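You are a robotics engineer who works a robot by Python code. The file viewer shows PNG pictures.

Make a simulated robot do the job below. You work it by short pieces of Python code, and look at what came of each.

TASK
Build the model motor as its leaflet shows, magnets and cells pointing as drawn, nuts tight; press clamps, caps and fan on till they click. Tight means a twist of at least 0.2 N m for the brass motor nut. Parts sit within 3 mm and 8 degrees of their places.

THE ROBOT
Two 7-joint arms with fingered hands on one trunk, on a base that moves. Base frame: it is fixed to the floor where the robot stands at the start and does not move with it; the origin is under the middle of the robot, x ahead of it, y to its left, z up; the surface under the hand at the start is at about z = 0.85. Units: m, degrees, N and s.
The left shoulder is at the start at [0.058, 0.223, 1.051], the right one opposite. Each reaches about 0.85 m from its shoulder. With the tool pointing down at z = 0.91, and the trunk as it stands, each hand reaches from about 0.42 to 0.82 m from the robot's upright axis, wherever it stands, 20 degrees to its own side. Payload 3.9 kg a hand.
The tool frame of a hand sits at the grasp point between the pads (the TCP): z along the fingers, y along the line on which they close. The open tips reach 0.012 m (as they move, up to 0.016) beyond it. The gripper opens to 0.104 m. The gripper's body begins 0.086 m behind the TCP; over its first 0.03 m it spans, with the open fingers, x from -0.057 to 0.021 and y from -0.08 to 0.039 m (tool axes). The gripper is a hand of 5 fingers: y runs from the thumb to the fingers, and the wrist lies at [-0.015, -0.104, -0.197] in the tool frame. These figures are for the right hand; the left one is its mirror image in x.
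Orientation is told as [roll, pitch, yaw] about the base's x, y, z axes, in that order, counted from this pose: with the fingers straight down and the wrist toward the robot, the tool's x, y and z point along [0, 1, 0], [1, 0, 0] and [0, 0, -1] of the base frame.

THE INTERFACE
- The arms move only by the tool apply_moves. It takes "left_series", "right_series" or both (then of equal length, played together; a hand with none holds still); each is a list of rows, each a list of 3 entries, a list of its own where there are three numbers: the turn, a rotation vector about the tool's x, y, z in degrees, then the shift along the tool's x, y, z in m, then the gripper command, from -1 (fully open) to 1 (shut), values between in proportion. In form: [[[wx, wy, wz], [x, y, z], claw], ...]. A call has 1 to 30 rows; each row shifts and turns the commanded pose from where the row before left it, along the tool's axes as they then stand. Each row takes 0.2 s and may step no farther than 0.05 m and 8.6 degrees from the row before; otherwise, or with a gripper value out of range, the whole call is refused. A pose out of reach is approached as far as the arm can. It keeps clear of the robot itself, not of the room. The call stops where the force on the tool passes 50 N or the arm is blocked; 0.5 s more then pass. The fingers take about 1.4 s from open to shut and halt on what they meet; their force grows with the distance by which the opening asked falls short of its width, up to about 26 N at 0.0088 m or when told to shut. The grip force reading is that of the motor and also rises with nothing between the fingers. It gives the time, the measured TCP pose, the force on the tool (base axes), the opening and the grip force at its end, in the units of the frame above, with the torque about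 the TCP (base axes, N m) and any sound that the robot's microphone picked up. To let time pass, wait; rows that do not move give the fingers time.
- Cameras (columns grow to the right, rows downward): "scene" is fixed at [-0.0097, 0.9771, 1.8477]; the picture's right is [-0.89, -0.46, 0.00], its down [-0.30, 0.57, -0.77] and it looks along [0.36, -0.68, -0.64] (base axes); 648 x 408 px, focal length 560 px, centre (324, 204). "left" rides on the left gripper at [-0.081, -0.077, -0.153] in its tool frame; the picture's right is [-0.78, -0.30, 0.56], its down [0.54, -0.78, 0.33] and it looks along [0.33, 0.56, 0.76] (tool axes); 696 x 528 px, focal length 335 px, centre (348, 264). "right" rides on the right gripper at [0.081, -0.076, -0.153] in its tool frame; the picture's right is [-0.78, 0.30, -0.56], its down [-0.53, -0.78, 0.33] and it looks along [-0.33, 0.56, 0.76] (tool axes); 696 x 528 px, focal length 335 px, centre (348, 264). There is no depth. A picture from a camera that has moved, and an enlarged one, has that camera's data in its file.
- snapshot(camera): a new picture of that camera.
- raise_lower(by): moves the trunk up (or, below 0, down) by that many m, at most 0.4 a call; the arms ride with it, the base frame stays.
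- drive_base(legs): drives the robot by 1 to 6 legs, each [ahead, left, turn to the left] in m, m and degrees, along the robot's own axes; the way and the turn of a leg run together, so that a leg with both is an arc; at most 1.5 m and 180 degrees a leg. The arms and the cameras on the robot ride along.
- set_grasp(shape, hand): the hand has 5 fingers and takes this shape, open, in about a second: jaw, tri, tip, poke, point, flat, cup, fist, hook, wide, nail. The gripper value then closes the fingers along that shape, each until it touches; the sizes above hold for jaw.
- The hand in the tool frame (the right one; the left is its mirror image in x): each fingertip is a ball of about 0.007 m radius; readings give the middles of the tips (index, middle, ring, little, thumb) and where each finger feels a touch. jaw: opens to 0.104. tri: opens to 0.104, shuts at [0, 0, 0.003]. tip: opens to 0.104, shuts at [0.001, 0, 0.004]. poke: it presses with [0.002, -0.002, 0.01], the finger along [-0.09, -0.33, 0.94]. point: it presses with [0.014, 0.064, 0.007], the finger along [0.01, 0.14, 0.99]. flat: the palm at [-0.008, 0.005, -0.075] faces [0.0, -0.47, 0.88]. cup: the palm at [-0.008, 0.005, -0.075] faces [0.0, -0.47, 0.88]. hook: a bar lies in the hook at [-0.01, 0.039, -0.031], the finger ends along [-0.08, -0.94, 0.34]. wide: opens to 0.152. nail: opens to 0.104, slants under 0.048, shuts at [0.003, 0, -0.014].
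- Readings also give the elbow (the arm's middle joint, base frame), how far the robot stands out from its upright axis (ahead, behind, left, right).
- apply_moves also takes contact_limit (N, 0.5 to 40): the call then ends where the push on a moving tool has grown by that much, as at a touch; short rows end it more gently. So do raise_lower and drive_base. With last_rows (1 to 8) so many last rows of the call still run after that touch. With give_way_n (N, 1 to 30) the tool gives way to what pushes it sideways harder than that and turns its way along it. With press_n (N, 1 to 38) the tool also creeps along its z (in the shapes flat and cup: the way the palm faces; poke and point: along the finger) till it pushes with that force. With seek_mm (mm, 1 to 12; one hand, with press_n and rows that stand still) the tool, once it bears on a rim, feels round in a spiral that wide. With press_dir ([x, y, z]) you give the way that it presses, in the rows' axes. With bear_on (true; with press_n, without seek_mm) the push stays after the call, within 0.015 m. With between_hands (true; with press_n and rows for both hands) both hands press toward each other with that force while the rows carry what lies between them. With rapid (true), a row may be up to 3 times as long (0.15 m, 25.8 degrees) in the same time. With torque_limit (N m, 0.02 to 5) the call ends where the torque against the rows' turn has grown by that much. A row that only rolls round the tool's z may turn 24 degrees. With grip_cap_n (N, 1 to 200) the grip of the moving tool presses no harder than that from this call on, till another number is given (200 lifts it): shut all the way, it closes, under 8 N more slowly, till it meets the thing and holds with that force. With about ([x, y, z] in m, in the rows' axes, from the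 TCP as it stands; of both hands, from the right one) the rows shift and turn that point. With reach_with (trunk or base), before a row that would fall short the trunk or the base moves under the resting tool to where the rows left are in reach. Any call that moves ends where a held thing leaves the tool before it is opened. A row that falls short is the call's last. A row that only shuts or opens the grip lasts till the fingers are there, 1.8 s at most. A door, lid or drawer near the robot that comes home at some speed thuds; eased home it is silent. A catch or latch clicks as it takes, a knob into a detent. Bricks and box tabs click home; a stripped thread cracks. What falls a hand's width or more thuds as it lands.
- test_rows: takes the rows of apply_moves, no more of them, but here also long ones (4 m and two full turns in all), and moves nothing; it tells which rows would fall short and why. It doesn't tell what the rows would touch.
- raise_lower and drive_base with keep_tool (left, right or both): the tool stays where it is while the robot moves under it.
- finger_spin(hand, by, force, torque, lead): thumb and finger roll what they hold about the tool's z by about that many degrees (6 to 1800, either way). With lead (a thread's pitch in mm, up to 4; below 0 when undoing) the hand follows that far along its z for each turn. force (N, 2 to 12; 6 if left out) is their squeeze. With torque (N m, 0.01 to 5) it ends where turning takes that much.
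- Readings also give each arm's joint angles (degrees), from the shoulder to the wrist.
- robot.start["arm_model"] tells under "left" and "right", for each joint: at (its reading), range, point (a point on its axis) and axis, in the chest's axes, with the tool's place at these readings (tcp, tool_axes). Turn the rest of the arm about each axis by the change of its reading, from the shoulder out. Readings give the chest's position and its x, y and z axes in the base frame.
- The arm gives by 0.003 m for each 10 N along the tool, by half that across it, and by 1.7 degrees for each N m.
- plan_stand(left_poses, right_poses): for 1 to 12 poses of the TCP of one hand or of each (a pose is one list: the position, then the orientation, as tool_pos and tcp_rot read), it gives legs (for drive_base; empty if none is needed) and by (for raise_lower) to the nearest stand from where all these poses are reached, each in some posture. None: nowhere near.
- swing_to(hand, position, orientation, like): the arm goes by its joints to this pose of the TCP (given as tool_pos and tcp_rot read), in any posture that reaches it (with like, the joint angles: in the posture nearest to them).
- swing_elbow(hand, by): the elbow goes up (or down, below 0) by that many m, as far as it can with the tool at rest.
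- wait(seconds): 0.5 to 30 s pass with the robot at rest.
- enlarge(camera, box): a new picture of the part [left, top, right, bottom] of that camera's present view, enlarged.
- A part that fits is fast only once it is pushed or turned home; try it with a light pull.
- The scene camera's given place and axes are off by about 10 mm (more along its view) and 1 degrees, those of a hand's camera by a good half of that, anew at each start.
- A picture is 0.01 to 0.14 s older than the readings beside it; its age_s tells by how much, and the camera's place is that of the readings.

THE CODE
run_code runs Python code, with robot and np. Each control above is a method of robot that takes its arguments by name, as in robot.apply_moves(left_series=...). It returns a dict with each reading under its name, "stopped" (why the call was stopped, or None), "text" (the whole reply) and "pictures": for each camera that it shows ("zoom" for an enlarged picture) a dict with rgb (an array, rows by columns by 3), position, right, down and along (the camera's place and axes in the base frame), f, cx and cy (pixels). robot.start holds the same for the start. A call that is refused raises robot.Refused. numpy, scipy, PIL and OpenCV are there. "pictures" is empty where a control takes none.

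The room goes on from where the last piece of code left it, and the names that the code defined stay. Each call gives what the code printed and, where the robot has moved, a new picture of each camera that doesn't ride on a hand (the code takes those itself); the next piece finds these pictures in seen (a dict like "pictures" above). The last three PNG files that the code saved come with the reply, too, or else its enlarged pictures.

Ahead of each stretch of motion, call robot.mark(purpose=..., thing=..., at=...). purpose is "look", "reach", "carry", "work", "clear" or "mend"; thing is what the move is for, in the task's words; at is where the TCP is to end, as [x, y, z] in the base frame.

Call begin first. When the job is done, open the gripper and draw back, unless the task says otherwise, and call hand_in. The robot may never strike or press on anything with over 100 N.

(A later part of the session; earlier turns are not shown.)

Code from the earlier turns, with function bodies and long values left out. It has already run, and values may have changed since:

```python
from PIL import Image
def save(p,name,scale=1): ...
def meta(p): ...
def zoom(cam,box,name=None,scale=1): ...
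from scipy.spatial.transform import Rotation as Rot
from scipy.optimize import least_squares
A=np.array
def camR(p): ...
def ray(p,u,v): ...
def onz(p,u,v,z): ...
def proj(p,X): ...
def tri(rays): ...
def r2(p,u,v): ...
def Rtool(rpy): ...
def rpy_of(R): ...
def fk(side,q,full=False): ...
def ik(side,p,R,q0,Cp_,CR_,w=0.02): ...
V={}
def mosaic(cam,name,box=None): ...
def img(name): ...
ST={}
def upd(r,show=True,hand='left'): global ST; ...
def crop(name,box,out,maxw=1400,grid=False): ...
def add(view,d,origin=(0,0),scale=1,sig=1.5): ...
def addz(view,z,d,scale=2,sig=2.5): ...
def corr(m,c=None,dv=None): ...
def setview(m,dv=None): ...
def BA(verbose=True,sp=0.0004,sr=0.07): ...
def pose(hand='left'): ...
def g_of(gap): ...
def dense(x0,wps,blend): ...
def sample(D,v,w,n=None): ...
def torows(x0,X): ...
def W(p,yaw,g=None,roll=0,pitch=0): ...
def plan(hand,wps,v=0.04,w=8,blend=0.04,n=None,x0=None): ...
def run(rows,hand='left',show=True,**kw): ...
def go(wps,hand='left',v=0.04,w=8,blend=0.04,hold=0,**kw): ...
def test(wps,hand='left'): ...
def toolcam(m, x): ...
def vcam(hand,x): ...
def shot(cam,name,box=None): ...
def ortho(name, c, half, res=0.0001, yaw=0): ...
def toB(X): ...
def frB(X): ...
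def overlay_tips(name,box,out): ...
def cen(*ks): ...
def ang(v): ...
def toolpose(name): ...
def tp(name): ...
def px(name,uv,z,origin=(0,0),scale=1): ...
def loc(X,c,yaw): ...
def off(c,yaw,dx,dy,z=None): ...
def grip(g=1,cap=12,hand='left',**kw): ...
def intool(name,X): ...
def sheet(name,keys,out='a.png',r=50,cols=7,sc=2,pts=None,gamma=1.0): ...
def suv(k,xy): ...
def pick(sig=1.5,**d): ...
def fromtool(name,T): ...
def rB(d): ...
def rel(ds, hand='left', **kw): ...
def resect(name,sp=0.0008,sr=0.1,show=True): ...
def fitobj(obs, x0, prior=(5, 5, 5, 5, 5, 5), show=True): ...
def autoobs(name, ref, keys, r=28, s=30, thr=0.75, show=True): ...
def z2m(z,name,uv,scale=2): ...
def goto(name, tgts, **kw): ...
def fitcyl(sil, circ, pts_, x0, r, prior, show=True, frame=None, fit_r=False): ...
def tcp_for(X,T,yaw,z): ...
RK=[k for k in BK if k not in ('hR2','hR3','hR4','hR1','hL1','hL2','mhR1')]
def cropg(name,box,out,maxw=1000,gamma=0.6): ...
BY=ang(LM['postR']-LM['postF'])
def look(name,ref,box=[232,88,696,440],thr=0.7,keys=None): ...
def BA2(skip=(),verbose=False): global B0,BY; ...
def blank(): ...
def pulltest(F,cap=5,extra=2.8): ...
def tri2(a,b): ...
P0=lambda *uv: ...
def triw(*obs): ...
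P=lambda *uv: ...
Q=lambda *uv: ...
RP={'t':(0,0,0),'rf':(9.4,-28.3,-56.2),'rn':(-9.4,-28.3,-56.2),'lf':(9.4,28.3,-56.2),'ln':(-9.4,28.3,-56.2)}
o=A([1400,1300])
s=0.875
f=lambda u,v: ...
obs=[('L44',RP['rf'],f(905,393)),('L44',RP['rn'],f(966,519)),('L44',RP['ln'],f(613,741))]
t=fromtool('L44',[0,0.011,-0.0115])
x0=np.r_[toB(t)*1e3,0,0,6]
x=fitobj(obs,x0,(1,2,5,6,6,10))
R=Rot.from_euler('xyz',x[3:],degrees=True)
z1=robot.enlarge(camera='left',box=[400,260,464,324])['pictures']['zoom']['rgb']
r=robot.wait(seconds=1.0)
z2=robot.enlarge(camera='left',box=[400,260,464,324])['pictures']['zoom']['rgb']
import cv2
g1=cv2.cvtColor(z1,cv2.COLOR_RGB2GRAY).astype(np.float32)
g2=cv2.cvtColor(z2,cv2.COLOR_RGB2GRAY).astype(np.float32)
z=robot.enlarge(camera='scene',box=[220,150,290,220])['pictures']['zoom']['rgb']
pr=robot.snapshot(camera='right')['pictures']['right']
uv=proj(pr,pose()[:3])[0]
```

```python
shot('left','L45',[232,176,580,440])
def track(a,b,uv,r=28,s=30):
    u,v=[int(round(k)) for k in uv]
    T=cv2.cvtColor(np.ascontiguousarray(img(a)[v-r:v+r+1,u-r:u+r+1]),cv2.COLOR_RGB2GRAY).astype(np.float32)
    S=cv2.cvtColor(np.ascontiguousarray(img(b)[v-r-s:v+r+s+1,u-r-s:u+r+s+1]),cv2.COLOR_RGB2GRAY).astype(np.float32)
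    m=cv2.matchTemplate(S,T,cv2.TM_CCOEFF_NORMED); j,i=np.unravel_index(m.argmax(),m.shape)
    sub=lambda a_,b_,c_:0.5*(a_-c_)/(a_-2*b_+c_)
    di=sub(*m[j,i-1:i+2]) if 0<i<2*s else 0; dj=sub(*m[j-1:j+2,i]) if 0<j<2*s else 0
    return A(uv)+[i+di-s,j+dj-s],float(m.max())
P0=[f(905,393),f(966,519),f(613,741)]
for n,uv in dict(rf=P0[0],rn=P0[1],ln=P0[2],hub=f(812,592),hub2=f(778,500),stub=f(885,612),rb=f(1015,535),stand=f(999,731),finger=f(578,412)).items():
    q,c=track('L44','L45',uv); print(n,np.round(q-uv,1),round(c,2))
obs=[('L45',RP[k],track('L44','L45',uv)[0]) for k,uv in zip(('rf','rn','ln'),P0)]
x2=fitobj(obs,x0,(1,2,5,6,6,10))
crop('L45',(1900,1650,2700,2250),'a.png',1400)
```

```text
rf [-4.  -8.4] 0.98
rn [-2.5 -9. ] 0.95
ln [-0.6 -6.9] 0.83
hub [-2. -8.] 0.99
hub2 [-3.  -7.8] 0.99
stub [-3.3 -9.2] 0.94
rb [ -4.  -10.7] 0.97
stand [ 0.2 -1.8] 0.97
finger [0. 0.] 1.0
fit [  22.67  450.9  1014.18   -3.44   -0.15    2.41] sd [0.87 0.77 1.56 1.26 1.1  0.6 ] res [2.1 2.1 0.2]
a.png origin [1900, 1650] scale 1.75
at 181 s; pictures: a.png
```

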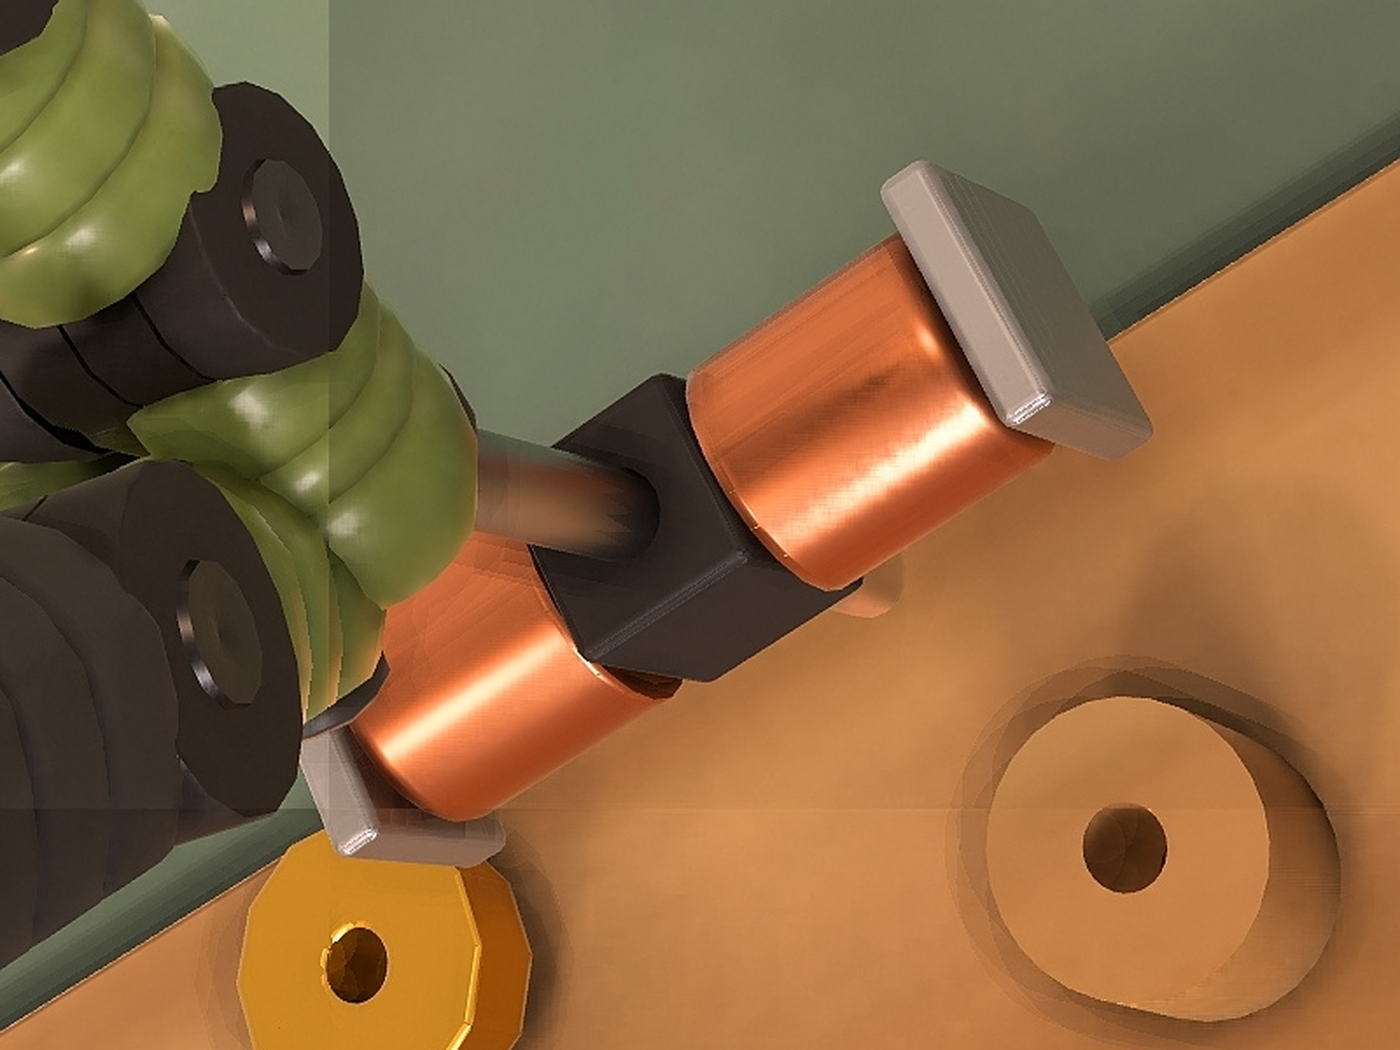

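```python
r=upd(robot.wait(seconds=1.0)); print(r['left_mean force'],r['left_touch'],r['left_fingertips'])
shot('left','L46',[232,176,580,440])
for n,uv in dict(rf=P0[0],rn=P0[1],ln=P0[2],hub=f(812,592),hub2=f(778,500),stub=f(885,612),rb=f(1015,535),stand=f(999,731),finger=f(578,412)).items():
    q,c=track('L44','L45',uv); q2,c2=track('L45','L46',q); print(n,np.round(q-uv,1),np.round(q2-q,1),round(c2,2))
blank()
```

```text
t=182.2 stop=None pos=[0.6117, 0.1045, 1.0057] rot=[-0.3, 0.0, -8.4] F=[0.2, 0.2, 0.2] T=[0.01, 0.03, -0.01] gap=0.0 grip=8.0 q=[127.6, 62.3, -102.4, 83.8, 88.9, -68.9, 20.9]
   > left_touch: [-, [0.0003, 0.0111, -0.0061], -, -, -]
[0.21, -0.04, -0.65] [None, [0.0003, 0.0111, -0.0061], None, None, None] [[-0.0073, 0.0017, 0.0038], [0.0077, -0.0001, 0.0025], [0.025, -0.0035, -0.0649], [0.0369, -0.006, -0.0696], [0.0001, -0.0002, 0.0005]]
rf [-4.  -8.4] [1.  1.3] 0.98
rn [-2.5 -9. ] [1.2 1.3] 0.95
ln [-0.6 -6.9] [0.3 1.8] 0.91
hub [-2. -8.] [1.1 1.6] 0.98
hub2 [-3.  -7.8] [1.  1.4] 0.99
stub [-3.3 -9.2] [0.8 1.9] 0.98
rb [ -4.  -10.7] [1.2 1.7] 0.99
stand [ 0.2 -1.8] [ 0.5 -0.3] 0.97
finger [0. 0.] [0. 0.] 0.99
at 182 s; pictures: scene, z.png
```

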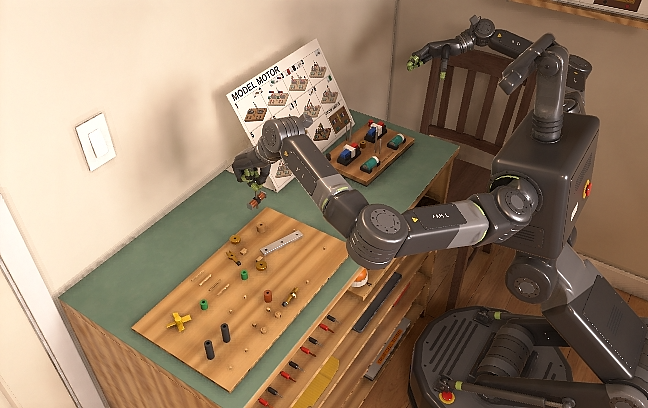

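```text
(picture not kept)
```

```python
for k,m in V.items():
    if k.startswith('L') and m.get('tips') is not None and m['tips'][2][2]<-0.04: print(k,np.round(m['tips'][[0,1,4]]*1e3,1).tolist())
Tb=A([-0.007,0.0115,0.0823])   # stub end in the tool frame
rpy=[2.8,-0.5,BY+0.3-1.0]
tgt=frB(A([0,0,0.9035]))-Rtool(rpy)@Tb
print(np.round(tgt,4), np.round(toB(tgt)*1e3,1))
mid=frB(toB(tgt)+[0,0.03,0]); mid[2]=1.008
mid2=tgt.copy(); mid2[2]=1.004
wps=[list(mid)+rpy+[1],list(mid2)+rpy+[1],list(tgt)+rpy+[1]]
test(wps)
```

```text
L2 [[-7.9, 58.1, 3.4], [9.1, 59.3, 3.8], [-0.7, -59.4, 2.6]]
L3 [[-9.1, 20.7, 3.1], [8.4, 22.2, 2.4], [0.2, -21.9, 3.1]]
L4 [[-8.3, 10.4, 4.5], [7.6, 10.7, 3.6], [0.3, -14.5, 3.6]]
L5 [[-8.3, 10.4, 4.5], [7.6, 10.7, 3.6], [0.3, -14.5, 3.6]]
L6 [[-10.3, 11.9, 3.7], [7.6, 10.7, 3.6], [-0.8, -13.9, 3.6]]
L7 [[-9.5, 11.1, 3.9], [7.6, 10.7, 3.6], [-0.8, -13.9, 3.6]]
L8 [[-8.7, 22.7, 4.3], [8.4, 23.2, 4.4], [0.1, -23.2, 3.1]]
L9 [[-7.9, 10.5, 4.2], [9.3, 11.0, 3.5], [-0.6, -15.2, 1.5]]
L10 [[-8.8, 8.9, 4.0], [9.3, 11.0, 3.5], [-0.6, -15.0, 3.3]]
L11 [[-8.8, 8.9, 4.0], [8.3, 11.2, 2.6], [0.9, -16.3, 2.9]]
L12 [[-8.9, 27.4, 4.2], [8.1, 26.7, 4.4], [0.3, -27.4, 3.1]]
L13 [[-8.8, 16.8, 4.3], [8.5, 16.8, 4.1], [0.3, -17.8, 1.7]]
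L14 [[-8.7, 15.8, 5.0], [8.9, 17.5, 4.7], [1.2, -17.6, 1.9]]
L15 [[-8.7, 15.8, 5.0], [8.9, 17.5, 4.7], [1.2, -17.6, 1.9]]
L16 [[-9.1, 26.8, 4.7], [8.6, 27.8, 3.9], [0.3, -28.8, 3.6]]
L17 [[-7.9, 14.4, 4.3], [9.3, 16.3, 4.3], [1.0, -19.9, 2.9]]
L18 [[-9.1, 23.7, 4.2], [8.9, 24.1, 3.5], [-0.5, -24.4, 3.8]]
L19 [[-8.5, 11.1, 3.9], [7.8, 12.0, 4.4], [-0.8, -11.2, 3.2]]
L20 [[-8.2, 9.2, 3.5], [9.9, 11.3, 4.0], [-0.3, -10.6, 3.5]]
L21 [[-8.2, 9.2, 3.5], [9.9, 11.3, 4.0], [-0.3, -10.6, 3.5]]
L22 [[-8.8, 7.9, 3.1], [9.9, 11.3, 4.0], [-0.1, -10.5, 2.7]]
L23 [[-9.0, 5.1, 2.9], [4.7, 12.6, 3.7], [1.2, -10.2, 3.2]]
L24 [[-7.7, 20.6, 4.2], [9.0, 21.1, 3.6], [-0.1, -22.2, 2.8]]
L25 [[-9.3, 8.2, 4.6], [9.6, 9.1, 4.6], [-0.3, -12.2, 1.8]]
L26 [[-8.1, 9.1, 4.3], [9.6, 9.1, 4.6], [-0.3, -12.2, 1.8]]
L27 [[-8.1, 9.1, 4.3], [8.2, 8.9, 3.2], [-0.3, -12.2, 1.8]]
L28 [[-8.5, 7.4, 3.7], [8.2, 8.9, 3.2], [-0.3, -12.2, 1.8]]
L29 [[-0.8, 28.4, 4.2], [8.7, -4.0, -48.2], [0.7, -27.7, 2.9]]
L30 [[0.0, 21.7, 3.6], [8.9, -3.4, -53.4], [-0.5, -20.4, 2.8]]
L31 [[0.0, 21.7, 3.6], [8.5, -1.4, -58.8], [1.3, -22.4, 3.6]]
L32 [[0.3, 21.8, 4.4], [8.5, -1.4, -58.8], [1.6, -21.3, 2.5]]
L33 [[-0.2, 29.7, 3.9], [8.6, -4.0, -46.6], [0.1, -31.0, 3.4]]
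L34 [[-0.3, 21.9, 4.5], [9.6, -2.5, -59.4], [-0.4, -21.3, 3.2]]
L35 [[-0.7, 21.2, 2.9], [9.6, -2.5, -59.4], [0.3, -20.8, 2.5]]
L36 [[-0.2, 21.1, 2.6], [9.6, -2.5, -59.4], [-2.0, -20.6, 2.9]]
L37 [[-1.7, 21.1, 3.7], [9.6, -2.5, -59.4], [0.4, -20.7, 2.9]]
L38 [[-0.5, 17.8, 3.7], [8.6, -3.7, -47.3], [0.6, -18.2, 2.8]]
L39 [[-0.5, 17.8, 3.7], [8.6, -3.7, -47.3], [0.6, -18.2, 2.8]]
L40 [[-1.6, 1.8, 3.6], [9.7, -4.0, -53.5], [0.3, -6.2, 2.0]]
L41 [[-8.4, 55.6, 4.6], [9.5, 53.3, 4.0], [0.0, -58.9, 0.3]]
L42 [[-7.9, 15.4, 4.2], [8.8, 16.1, 3.7], [0.3, -16.9, 3.6]]
L43 [[-8.0, 5.7, 3.9], [8.6, 1.5, 3.1], [-0.1, -5.0, 2.0]]
L44 [[-7.3, 1.7, 3.8], [7.7, -0.1, 2.5], [0.1, -0.2, 0.5]]
L45 [[-7.3, 1.7, 3.8], [7.7, -0.1, 2.5], [0.1, -0.2, 0.5]]
L46 [[-7.3, 1.7, 3.8], [7.7, -0.1, 2.5], [0.1, -0.2, 0.5]]
[ 0.515  -0.3321  0.9859] [-12.2   3.1 985.9]
every row is in reach
left fingertips at the last pose, as now bent (base frame): [[0.516, -0.339, 0.981], [0.517, -0.323, 0.981], [0.514, -0.309, 1.05], [0.514, -0.297, 1.056], [0.515, -0.332, 0.983]]
at 182 s; pictures: scene
```

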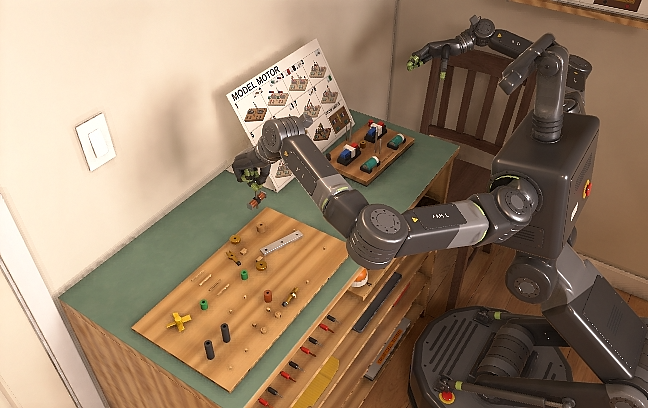

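```python
robot.mark(purpose="carry",thing="rotor",at=[0.515,-0.332,0.986])
r=go(wps,v=0.02,w=3,blend=0.015,hold=2)
print(ST['left_touch'])
look('L47','L34')
shot('right','R17',[0,230,348,528]); autoobs('R17','R2',RK,r=40,s=45,thr=0.7,show=False); resect('R17')
crop('L47',(1700,1400,2900,2500),'a.png',1400)
crop('R17',(600,1450,1400,2250),'b.png',1400)
```

```text
t=188.4 stop=None pos=[0.5152, -0.3315, 0.9858] rot=[3.0, -0.7, -10.2] F=[-0.7, 0.1, -0.5] T=[0.03, 0.05, -0.02] gap=0.0 grip=7.9 q=[127.1, 8.7, -100.5, 88.0, 79.8, -77.9, 77.0]
   > left_touch: [-, [0.0015, 0.0104, -0.006], -, -, -]
   > left joints allow a turn about the tool's z of: [130.0, -70.0]
[None, [0.0015, 0.0104, -0.006], None, None, None]
L47 dv [-0.18  0.25 -0.  ] [0.02 0.01 0.01] {'bearing': 0.1}
tool [-13.05   4.59 984.46] [  2.96  -0.67 -10.18]
R17 dv [-0.34  0.12 -0.51] [-0.03 -0.01 -0.06] {'bFL': 0.2, 'bearing': 0.5, 'hL4': 1.5, 'pinF': 1.3, 'pinR': 1.5, 'postF': 1.1, 'postR': 1.4, 'tabL': 5.1, 'bBR': 1.2, 'mhR2': 1.3}
a.png origin [1700, 1400] scale 1.1667
b.png origin [600, 1450] scale 1.75
at 188 s; pictures: scene, a.png, b.png
```

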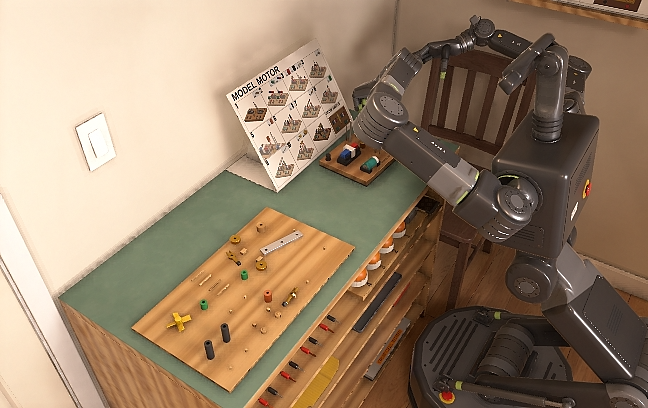

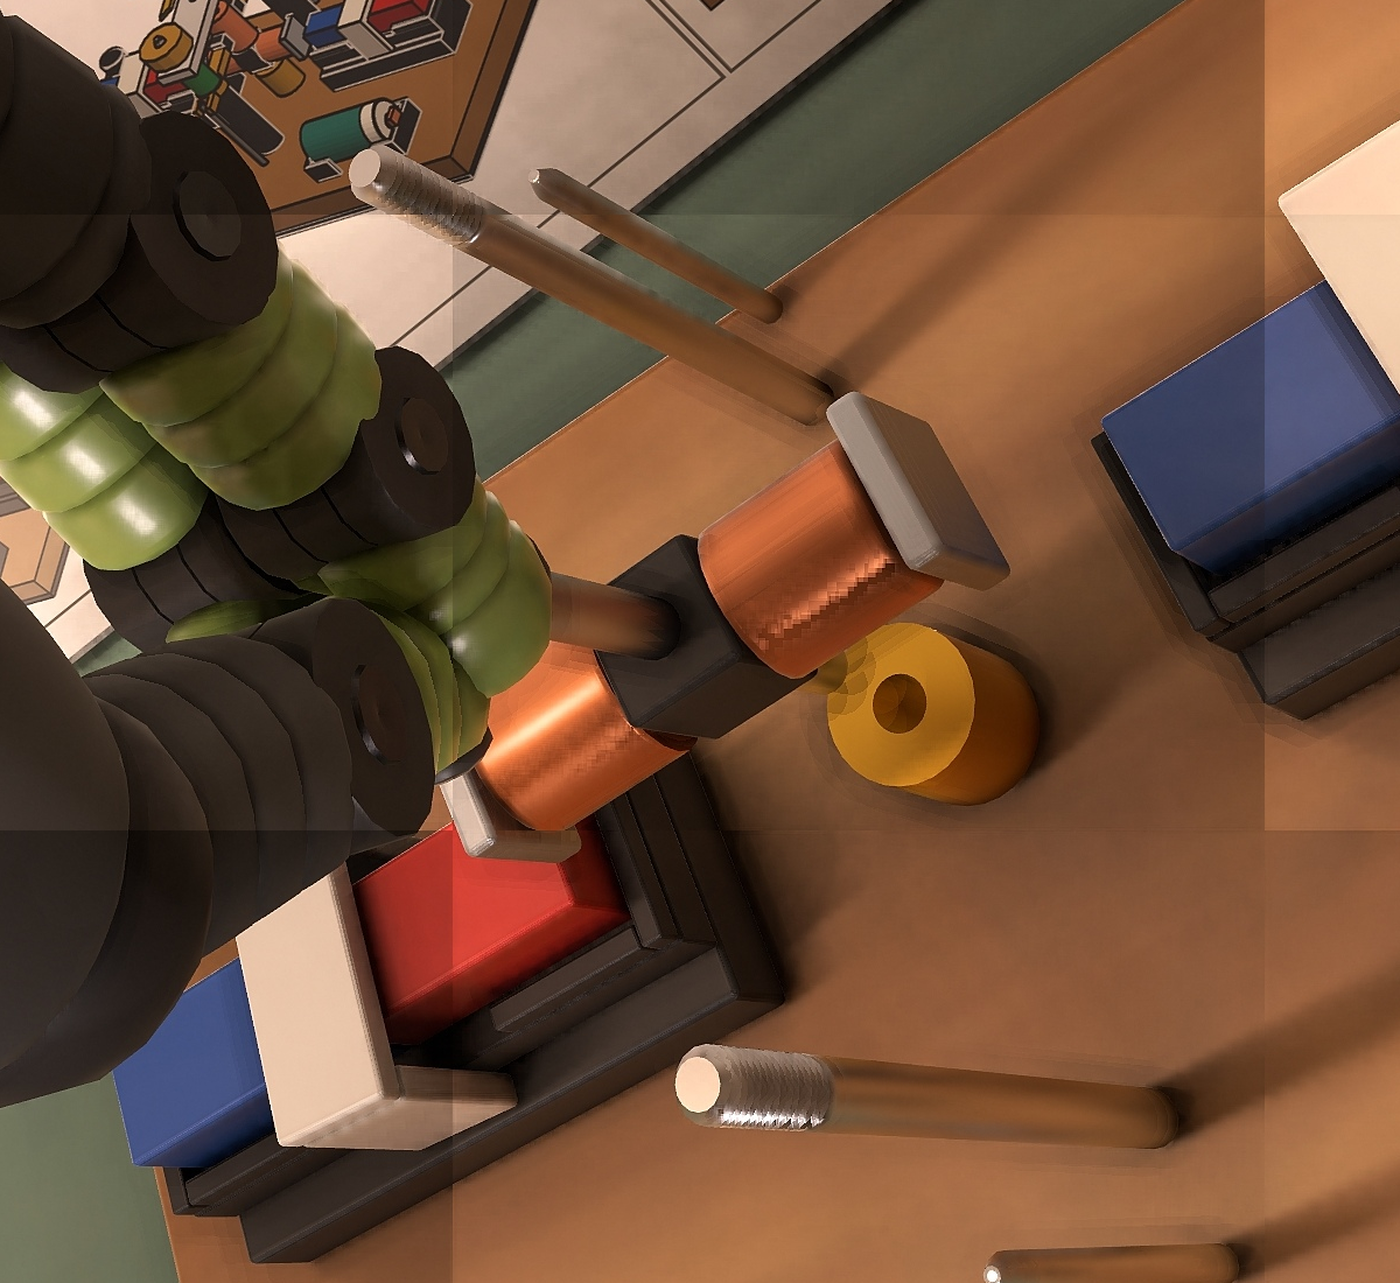

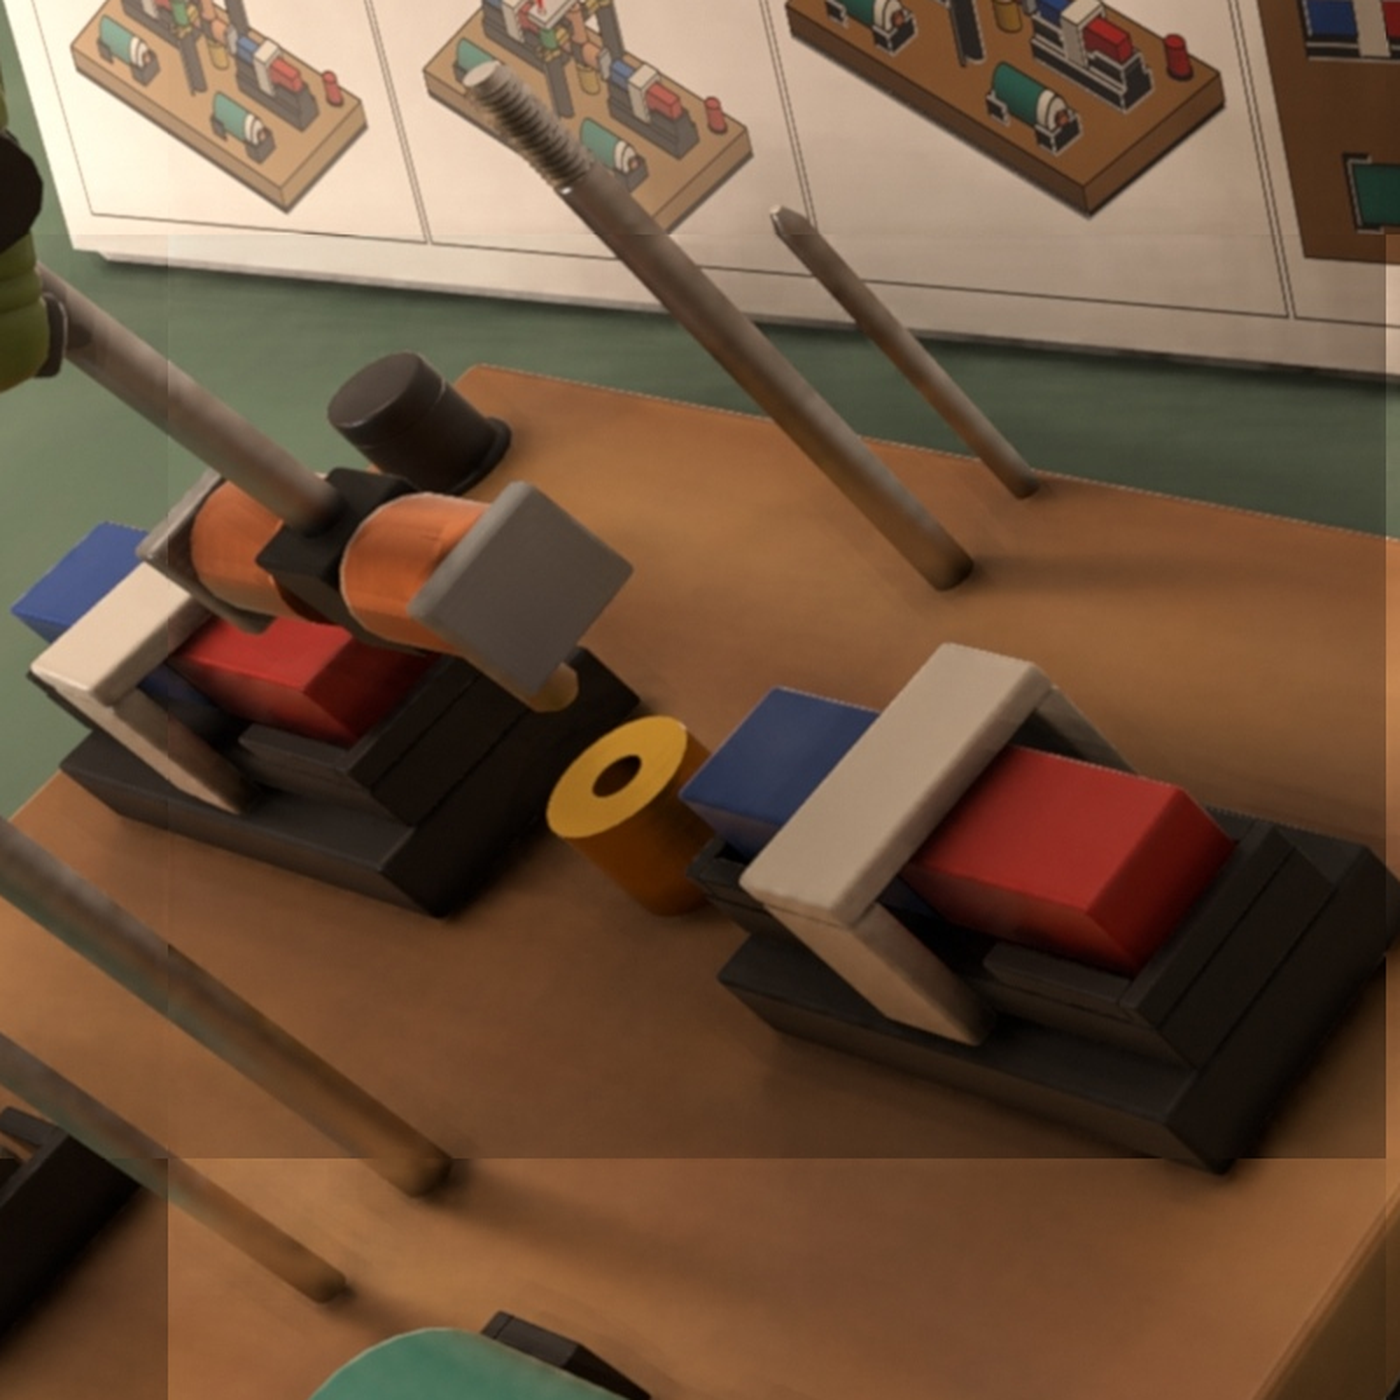

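```python
add('L47',{'postR':(365,172),'pinR':(534,178),'postF':(697,1084),'pinF':(992,1275),'bearing':(900,703),'gR_bf':(1102,423)},(1700,1400),1.1667)
resect('L47'); print(np.round(toB(tp('L47')[:3])*1e3,2),np.round(tp('L47')[3:],2))
cropg('L47',(2130,1700,2610,2160),'a.png',1400,0.7)
cropg('R17',(600,1560,1040,1960),'b.png',1400,0.7)
```

```text
L47 dv [-0.23  0.02 -0.13] [ 0.08  0.01 -0.07] {'bearing': 1.9, 'postR': 0.8, 'pinR': 4.0, 'postF': 1.7, 'pinF': 1.3, 'gR_bf': 2.5}
[-12.95   4.41 984.43] [  3.02  -0.66 -10.26]
a.png origin [2130, 1700] scale 2.9167
b.png origin [600, 1560] scale 3.1818
at 188 s; pictures: a.png, b.png
```

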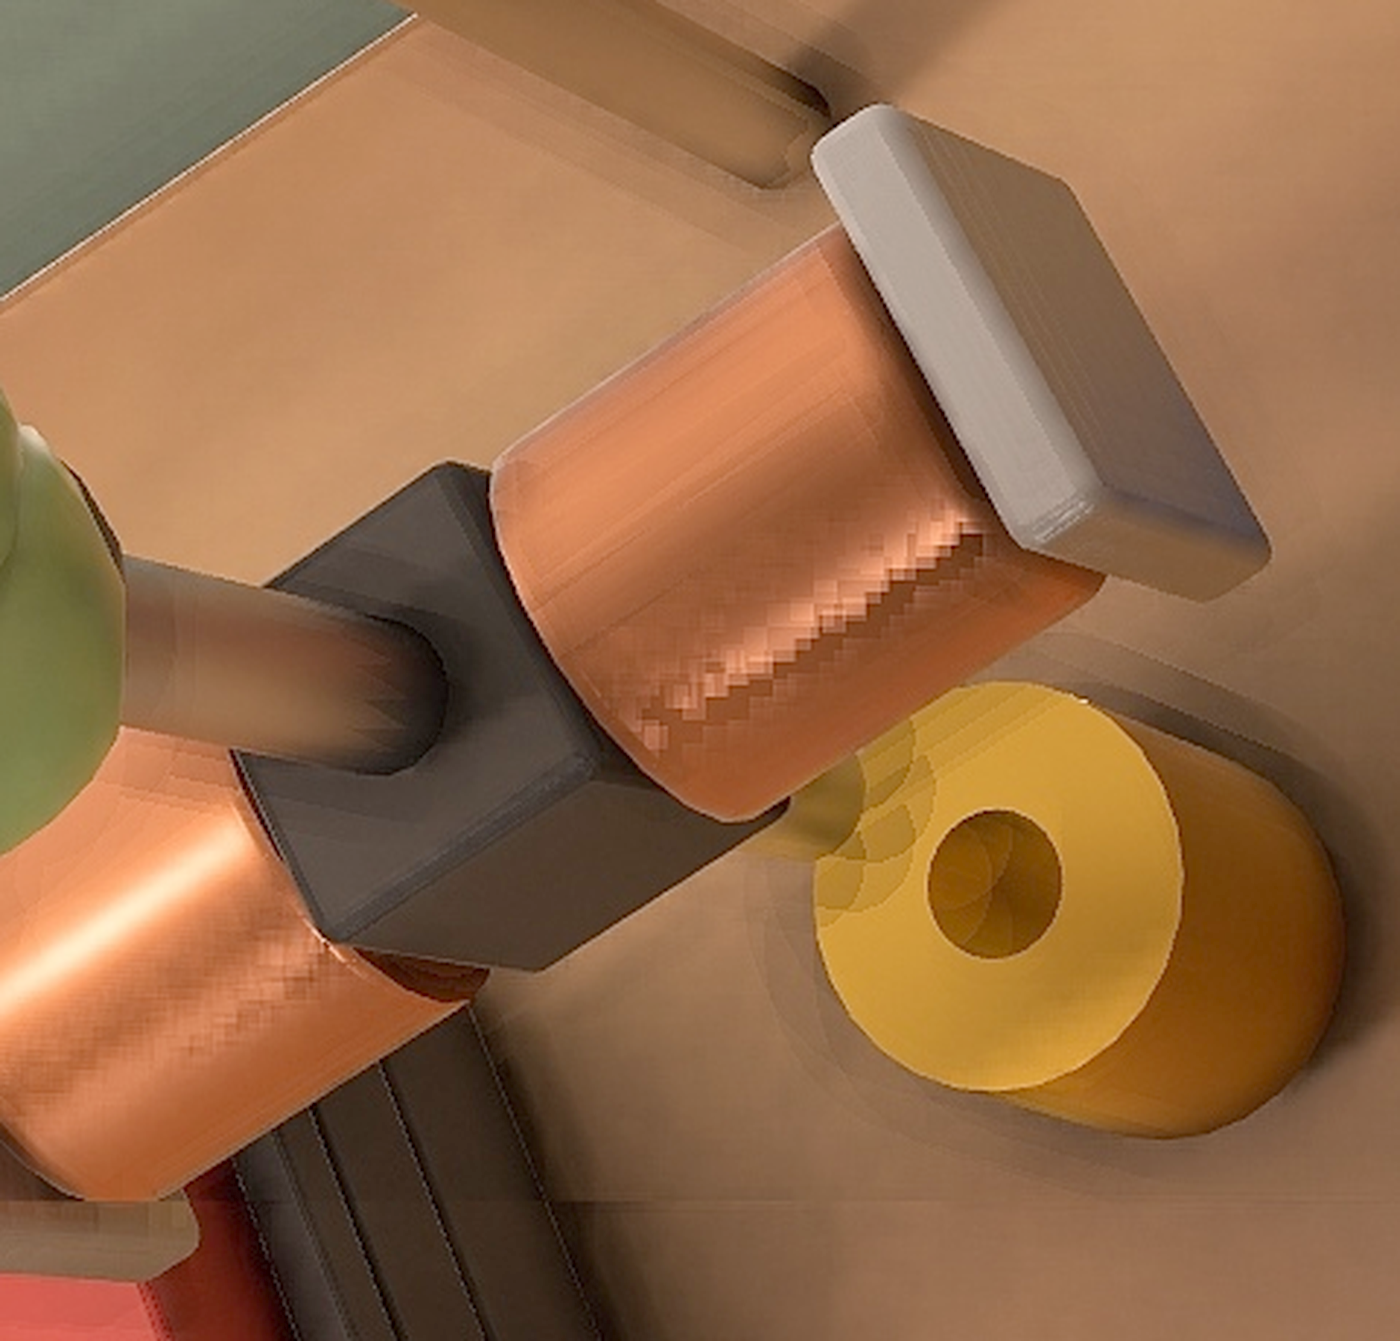

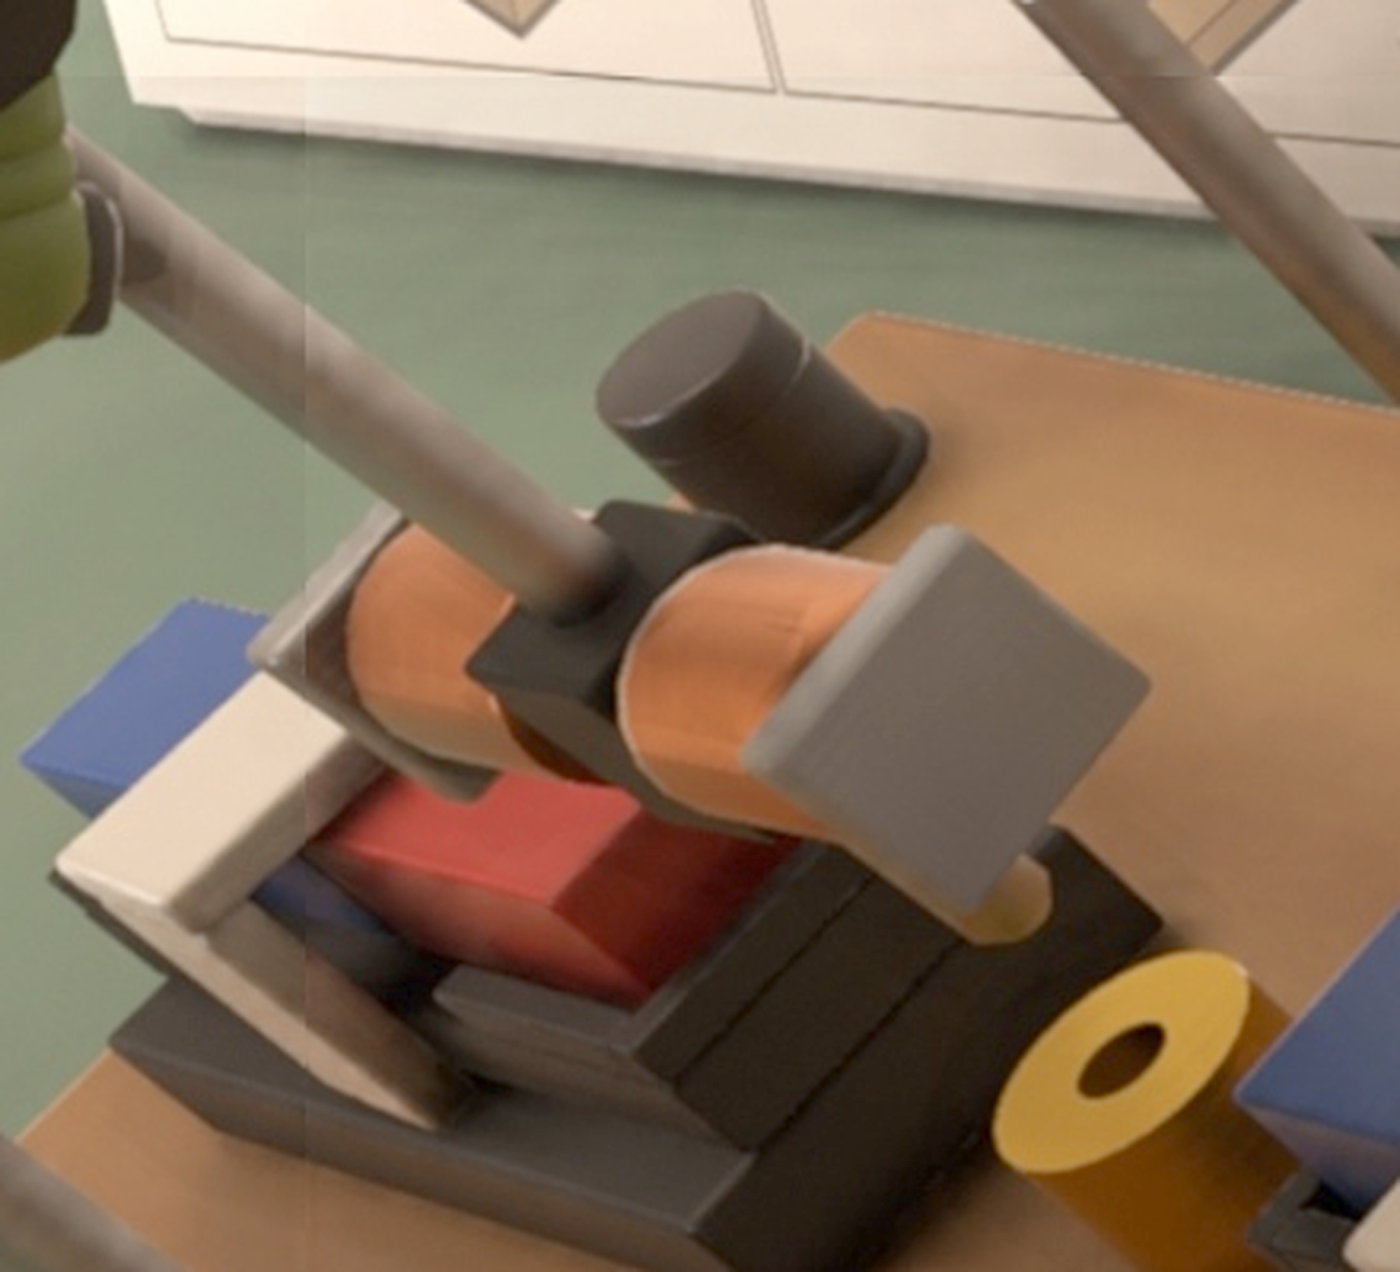

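```python
fl=lambda u,v:A([2130,1700])+A([u,v])/2.9167
fr_=lambda u,v:A([600,1560])+A([u,v])/3.1818
sil=[('L47',fl(130,556)),('L47',fl(265,587)),('L47',fl(380,614)),('L47',fl(125,727)),('L47',fl(230,749)),('L47',fl(350,772)),('L47',fl(770,853)),
     ('R17',fr_(75,130)),('R17',fr_(305,304)),('R17',fr_(520,467)),('R17',fr_(120,299)),('R17',fr_(305,437)),('R17',fr_(500,581)),('R17',fr_(960,932))]
pts_=[('L47',RP['rf'],fl(893,104)),('L47',RP['rn'],fl(1100,490)),('R17',RP['rf'],fr_(965,528)),('R17',RP['rn'],fr_(758,772)),('R17',RP['ln'],fr_(248,652)),('L47',RP['ln'],A([1700,1400])+A([473,851])/1.1667)]
x=fitcyl(sil,[],pts_,[0,3,994,0,0,0],3.0,[3,3,3,4,4,4],frame=frB,fit_r=True)
R=Rot.from_euler('xyz',x[3:6],degrees=True)
for h in (0,-56,-75,-92): print(h,np.round(x[:3]+R.apply([0,0,h]),2), np.round(intool('L47',frB((x[:3]+R.apply([0,0,h]))*1e-3))*1e3,1))
print(tri2(('L47',fl(995,884)),('R17',fr_(1122,1061))))
print(tri2(('L47',fl(812,800)),('R17',fr_(1008,904))))
x_=fitcyl(sil,[],[],x[:6],3.0,[3,3,0.1,4,4,4],frame=frB,fit_r=True)
R=Rot.from_euler('xyz',x_[3:6],degrees=True); print(np.round(x_[:3]+R.apply([0,0,-92]),2))
```

```text
cyl [ -1.6   -0.64 993.73   2.46  -1.43   2.14  -0.46] sd [0.35 0.37 0.24 0.36 0.37 0.24 0.07] res [ -3.5   4.3  11.2  11.2   6.   -1.2 -25.6  -7.4  -2.6   2.1   7.7   4.   -0.3  -9.2  -7.2   3.4  -0.2  13.9   6.9   4.    2.9   4.1 -12.6   2.   -7.3  15.5]
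0 [ -1.6   -0.64 993.73] [-4.4 11.5 -9.4]
-56 [ -0.3    1.81 937.8 ] [-4.9 12.2 46.6]
-75 [  0.14   2.64 918.83] [-5.1 12.4 65.6]
-92 [  0.54   3.38 901.85] [-5.2 12.6 82.6]
(array([ -0.09,  -0.15, 889.65]), 0.04)
(array([  2.42,   0.9 , 902.98]), 0.23)
cyl [ -5.17  -5.72 993.73   8.74  -6.03   2.1   -0.19] sd [0.4  0.44 0.1  0.62 0.77 3.93 0.07] res [-9.1  2.9 13.8  8.9  0.9 -9.8 -7.7 -1.   0.1  1.2  0.8  0.3 -0.6 -0.5]
[  3.87   8.6  903.3 ]
at 188 s; pictures: none, as the robot has not moved
```

```python
def fitax(edges,pts_,x0,prior,circ=(),frame=frB,show=True):
    # edges: (view, side(+1/-1), r, [uv...]); signed distance of the ray from the axis must be side*r ; x = origin mm, rpy
    def geo(x):
        R=Rot.from_euler('xyz',x[3:6],degrees=True).as_matrix(); c=frame(x[:3]*1e-3); return c,np.stack([frame(x[:3]*1e-3+R[:,i])-c for i in range(3)],1)
    def e(x):
        c,R=geo(x); a=R[:,2]; out=[]
        for v,side,r,uvs in edges:
            for uv in uvs:
                o_,d=ray(V[v],*uv); n=np.cross(d,a); n/=np.linalg.norm(n)
                out.append(((o_-c)@n*1e3-side*(r+x[6]))*1e-3*V[v]['f']/np.linalg.norm(c-o_))
        th=np.linspace(0,2*np.pi,361)
        for v,h,rr,uvs in circ:
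            C=proj(V[v],c+1e-3*(h*a+rr*(np.outer(np.cos(th),R[:,0])+np.outer(np.sin(th),R[:,1]))))
            for uv in uvs:
                i=np.argmin(np.linalg.norm(C[:-1]-uv,axis=1)); t=C[i+1]-C[i-1 if i else -2]; t/=np.linalg.norm(t); w=uv-C[i]; out.append(t[0]*w[1]-t[1]*w[0])
        for v,P,uv in pts_: out+=list(proj(V[v],c+1e-3*R@A(P,float))[0]-uv)
        return A(out)
    x0=A(list(x0)+[0],float); pr=A(list(prior)+[1.0],float)
    s_=least_squares(lambda x:np.r_[e(x)/1.5,(x-x0)/pr],x0)
    sd=np.sqrt(np.diag(np.linalg.inv(s_.jac.T@s_.jac)))
    if show: print('ax',np.round(s_.x,2),'sd',np.round(sd,2),'res',np.round(e(s_.x),1))
    return s_.x
def along(x,hs):
    R=Rot.from_euler('xyz',x[3:6],degrees=True)
    for h in hs: print(h,np.round(x[:3]+R.apply([0,0,h]),2))
# side +1: the edge that lies to the left of the axis as seen from the camera (upright), i.e. lower edge in these pictures
E=[('L47',1,3,[fl(130,556),fl(265,587),fl(380,614)]),('L47',-1,3,[fl(125,727),fl(230,749),fl(350,772),fl(770,853)]),
   ('R17',1,3,[fr_(75,130),fr_(305,304),fr_(520,467)]),('R17',-1,3,[fr_(120,299),fr_(305,437),fr_(500,581),fr_(960,932)])]
x=fitax(E,pts_,[0,3,994,0,0,0],[3,3,3,4,4,4]); along(x,(0,-56,-75,-92))
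x_=fitax(E,[],x[:6],[3,3,0.1,4,4,4]); along(x_,(0,-56,-75,-92))
```

```text
ax [ -4.1    1.38 993.9   -0.42  -4.3    0.63   0.  ] sd [0.24 0.28 0.18 0.28 0.25 0.18 0.05] res [-2.6 -1.9 -1.6 -2.1 -2.4 -2.  -0.5 -0.4 -0.2 -0.   0.9  0.8  1.  -0.9 -7.  -4.1  0.8 11.6  1.2 -1.  -1.2  2.1 -0.3  2.8  1.3  5.1]
0 [ -4.1    1.38 993.9 ]
-56 [  0.11   1.01 938.06]
-75 [  1.53   0.89 919.12]
-92 [  2.81   0.77 902.17]
ax [ -3.77   2.29 993.9   -1.01  -4.04   0.58   0.  ] sd [0.37 0.58 0.1  0.71 0.45 3.99 0.05] res [-0.1  0.3  0.3  0.1 -0.5 -0.3  0.1 -0.8 -0.4 -0.1  0.5  0.6  0.9 -0.5]
0 [ -3.77   2.29 993.9 ]
-56 [  0.19   1.35 938.05]
-75 [  1.53   1.03 919.1 ]
-92 [  2.73   0.74 902.15]
at 188 s; pictures: none, as the robot has not moved
```

```python
RBm=Rot.from_euler('z',BY,degrees=True).as_matrix()
def carry_to(x,P,tgt,rpy=(0,0,None),view=None,g=1):
    # the held thing (pose x, board mm/deg) is to come with its point P to tgt and orientation rpy; gives the waypoint in reading terms
    R0=Rot.from_euler('xyz',x[3:6],degrees=True).as_matrix(); r1=[x[3+i] if a is None else a for i,a in enumerate(rpy)]
    R1=Rot.from_euler('xyz',r1,degrees=True).as_matrix(); D=RBm@R1@R0.T@RBm.T
    X0=frB((x[:3]+R0@A(P,float))*1e-3); X1=frB(A(tgt,float)*1e-3)
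    p=pose(); pt=tp(view)[:3] if view else p[:3]
    return list(X1+D@(pt-X0)+(p[:3]-pt))+list(rpy_of(D@Rtool(p[3:])))+[g]
xm=(x+x_)/2
w=carry_to(xm,(0,0,-91.5),(-0.1,-0.15,893.0),(0,0,0),'L47'); print(np.round(w,4),pose())
r=go([w],v=0.004,w=1.5,hold=3)
print(ST['left_touch'])
look('L48','L47')
shot('right','R18',[0,230,348,440]); autoobs('R18','R2',RK,r=40,s=45,thr=0.7,show=False); resect('R18')
cropg('L48',(2130,1700,2610,2160),'a.png',1400,0.7)
cropg('R18',(620,1600,1060,2000),'b.png',1400,0.7)
```

```text
[  0.5181  -0.3338   0.9771   3.625    3.4866 -10.7648   1.    ] [  0.5152  -0.3315   0.9858   3.      -0.7    -10.2   ]
t=189.9 stop=None pos=[0.5177, -0.3341, 0.9753] rot=[3.7, 3.7, -10.6] F=[0.6, -0.7, -0.4] T=[-0.04, 0.04, 0.0] gap=0.0 grip=7.9 q=[125.2, 7.1, -100.0, 83.3, 83.0, -79.0, 72.3]
   > left_touch: [-, [0.0011, 0.0108, -0.0054], -, -, -]
   > left joints allow a turn about the tool's z of: [120.0, -70.0]
[None, [0.0011, 0.0108, -0.0054], None, None, None]
L48 dv [-0.63  0.21 -0.22] [0.06 0.05 0.02] {'pinF': 2.5, 'postF': 2.1, 'gR_bf': 0.6}
tool [ -9.97   2.56 975.05] [  3.83   3.72 -10.46]
R18 dv [-0.31  0.16 -0.47] [-0.03 -0.01 -0.05] {'bFL': 0.1, 'hL4': 1.5, 'pinF': 1.3, 'pinR': 1.5, 'postF': 1.0, 'postR': 1.3, 'tabL': 4.3, 'bBR': 1.0, 'mhR2': 1.4}
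a.png origin [2130, 1700] scale 2.9167
b.png origin [620, 1600] scale 3.1818
at 190 s; pictures: scene, a.png, b.png
```

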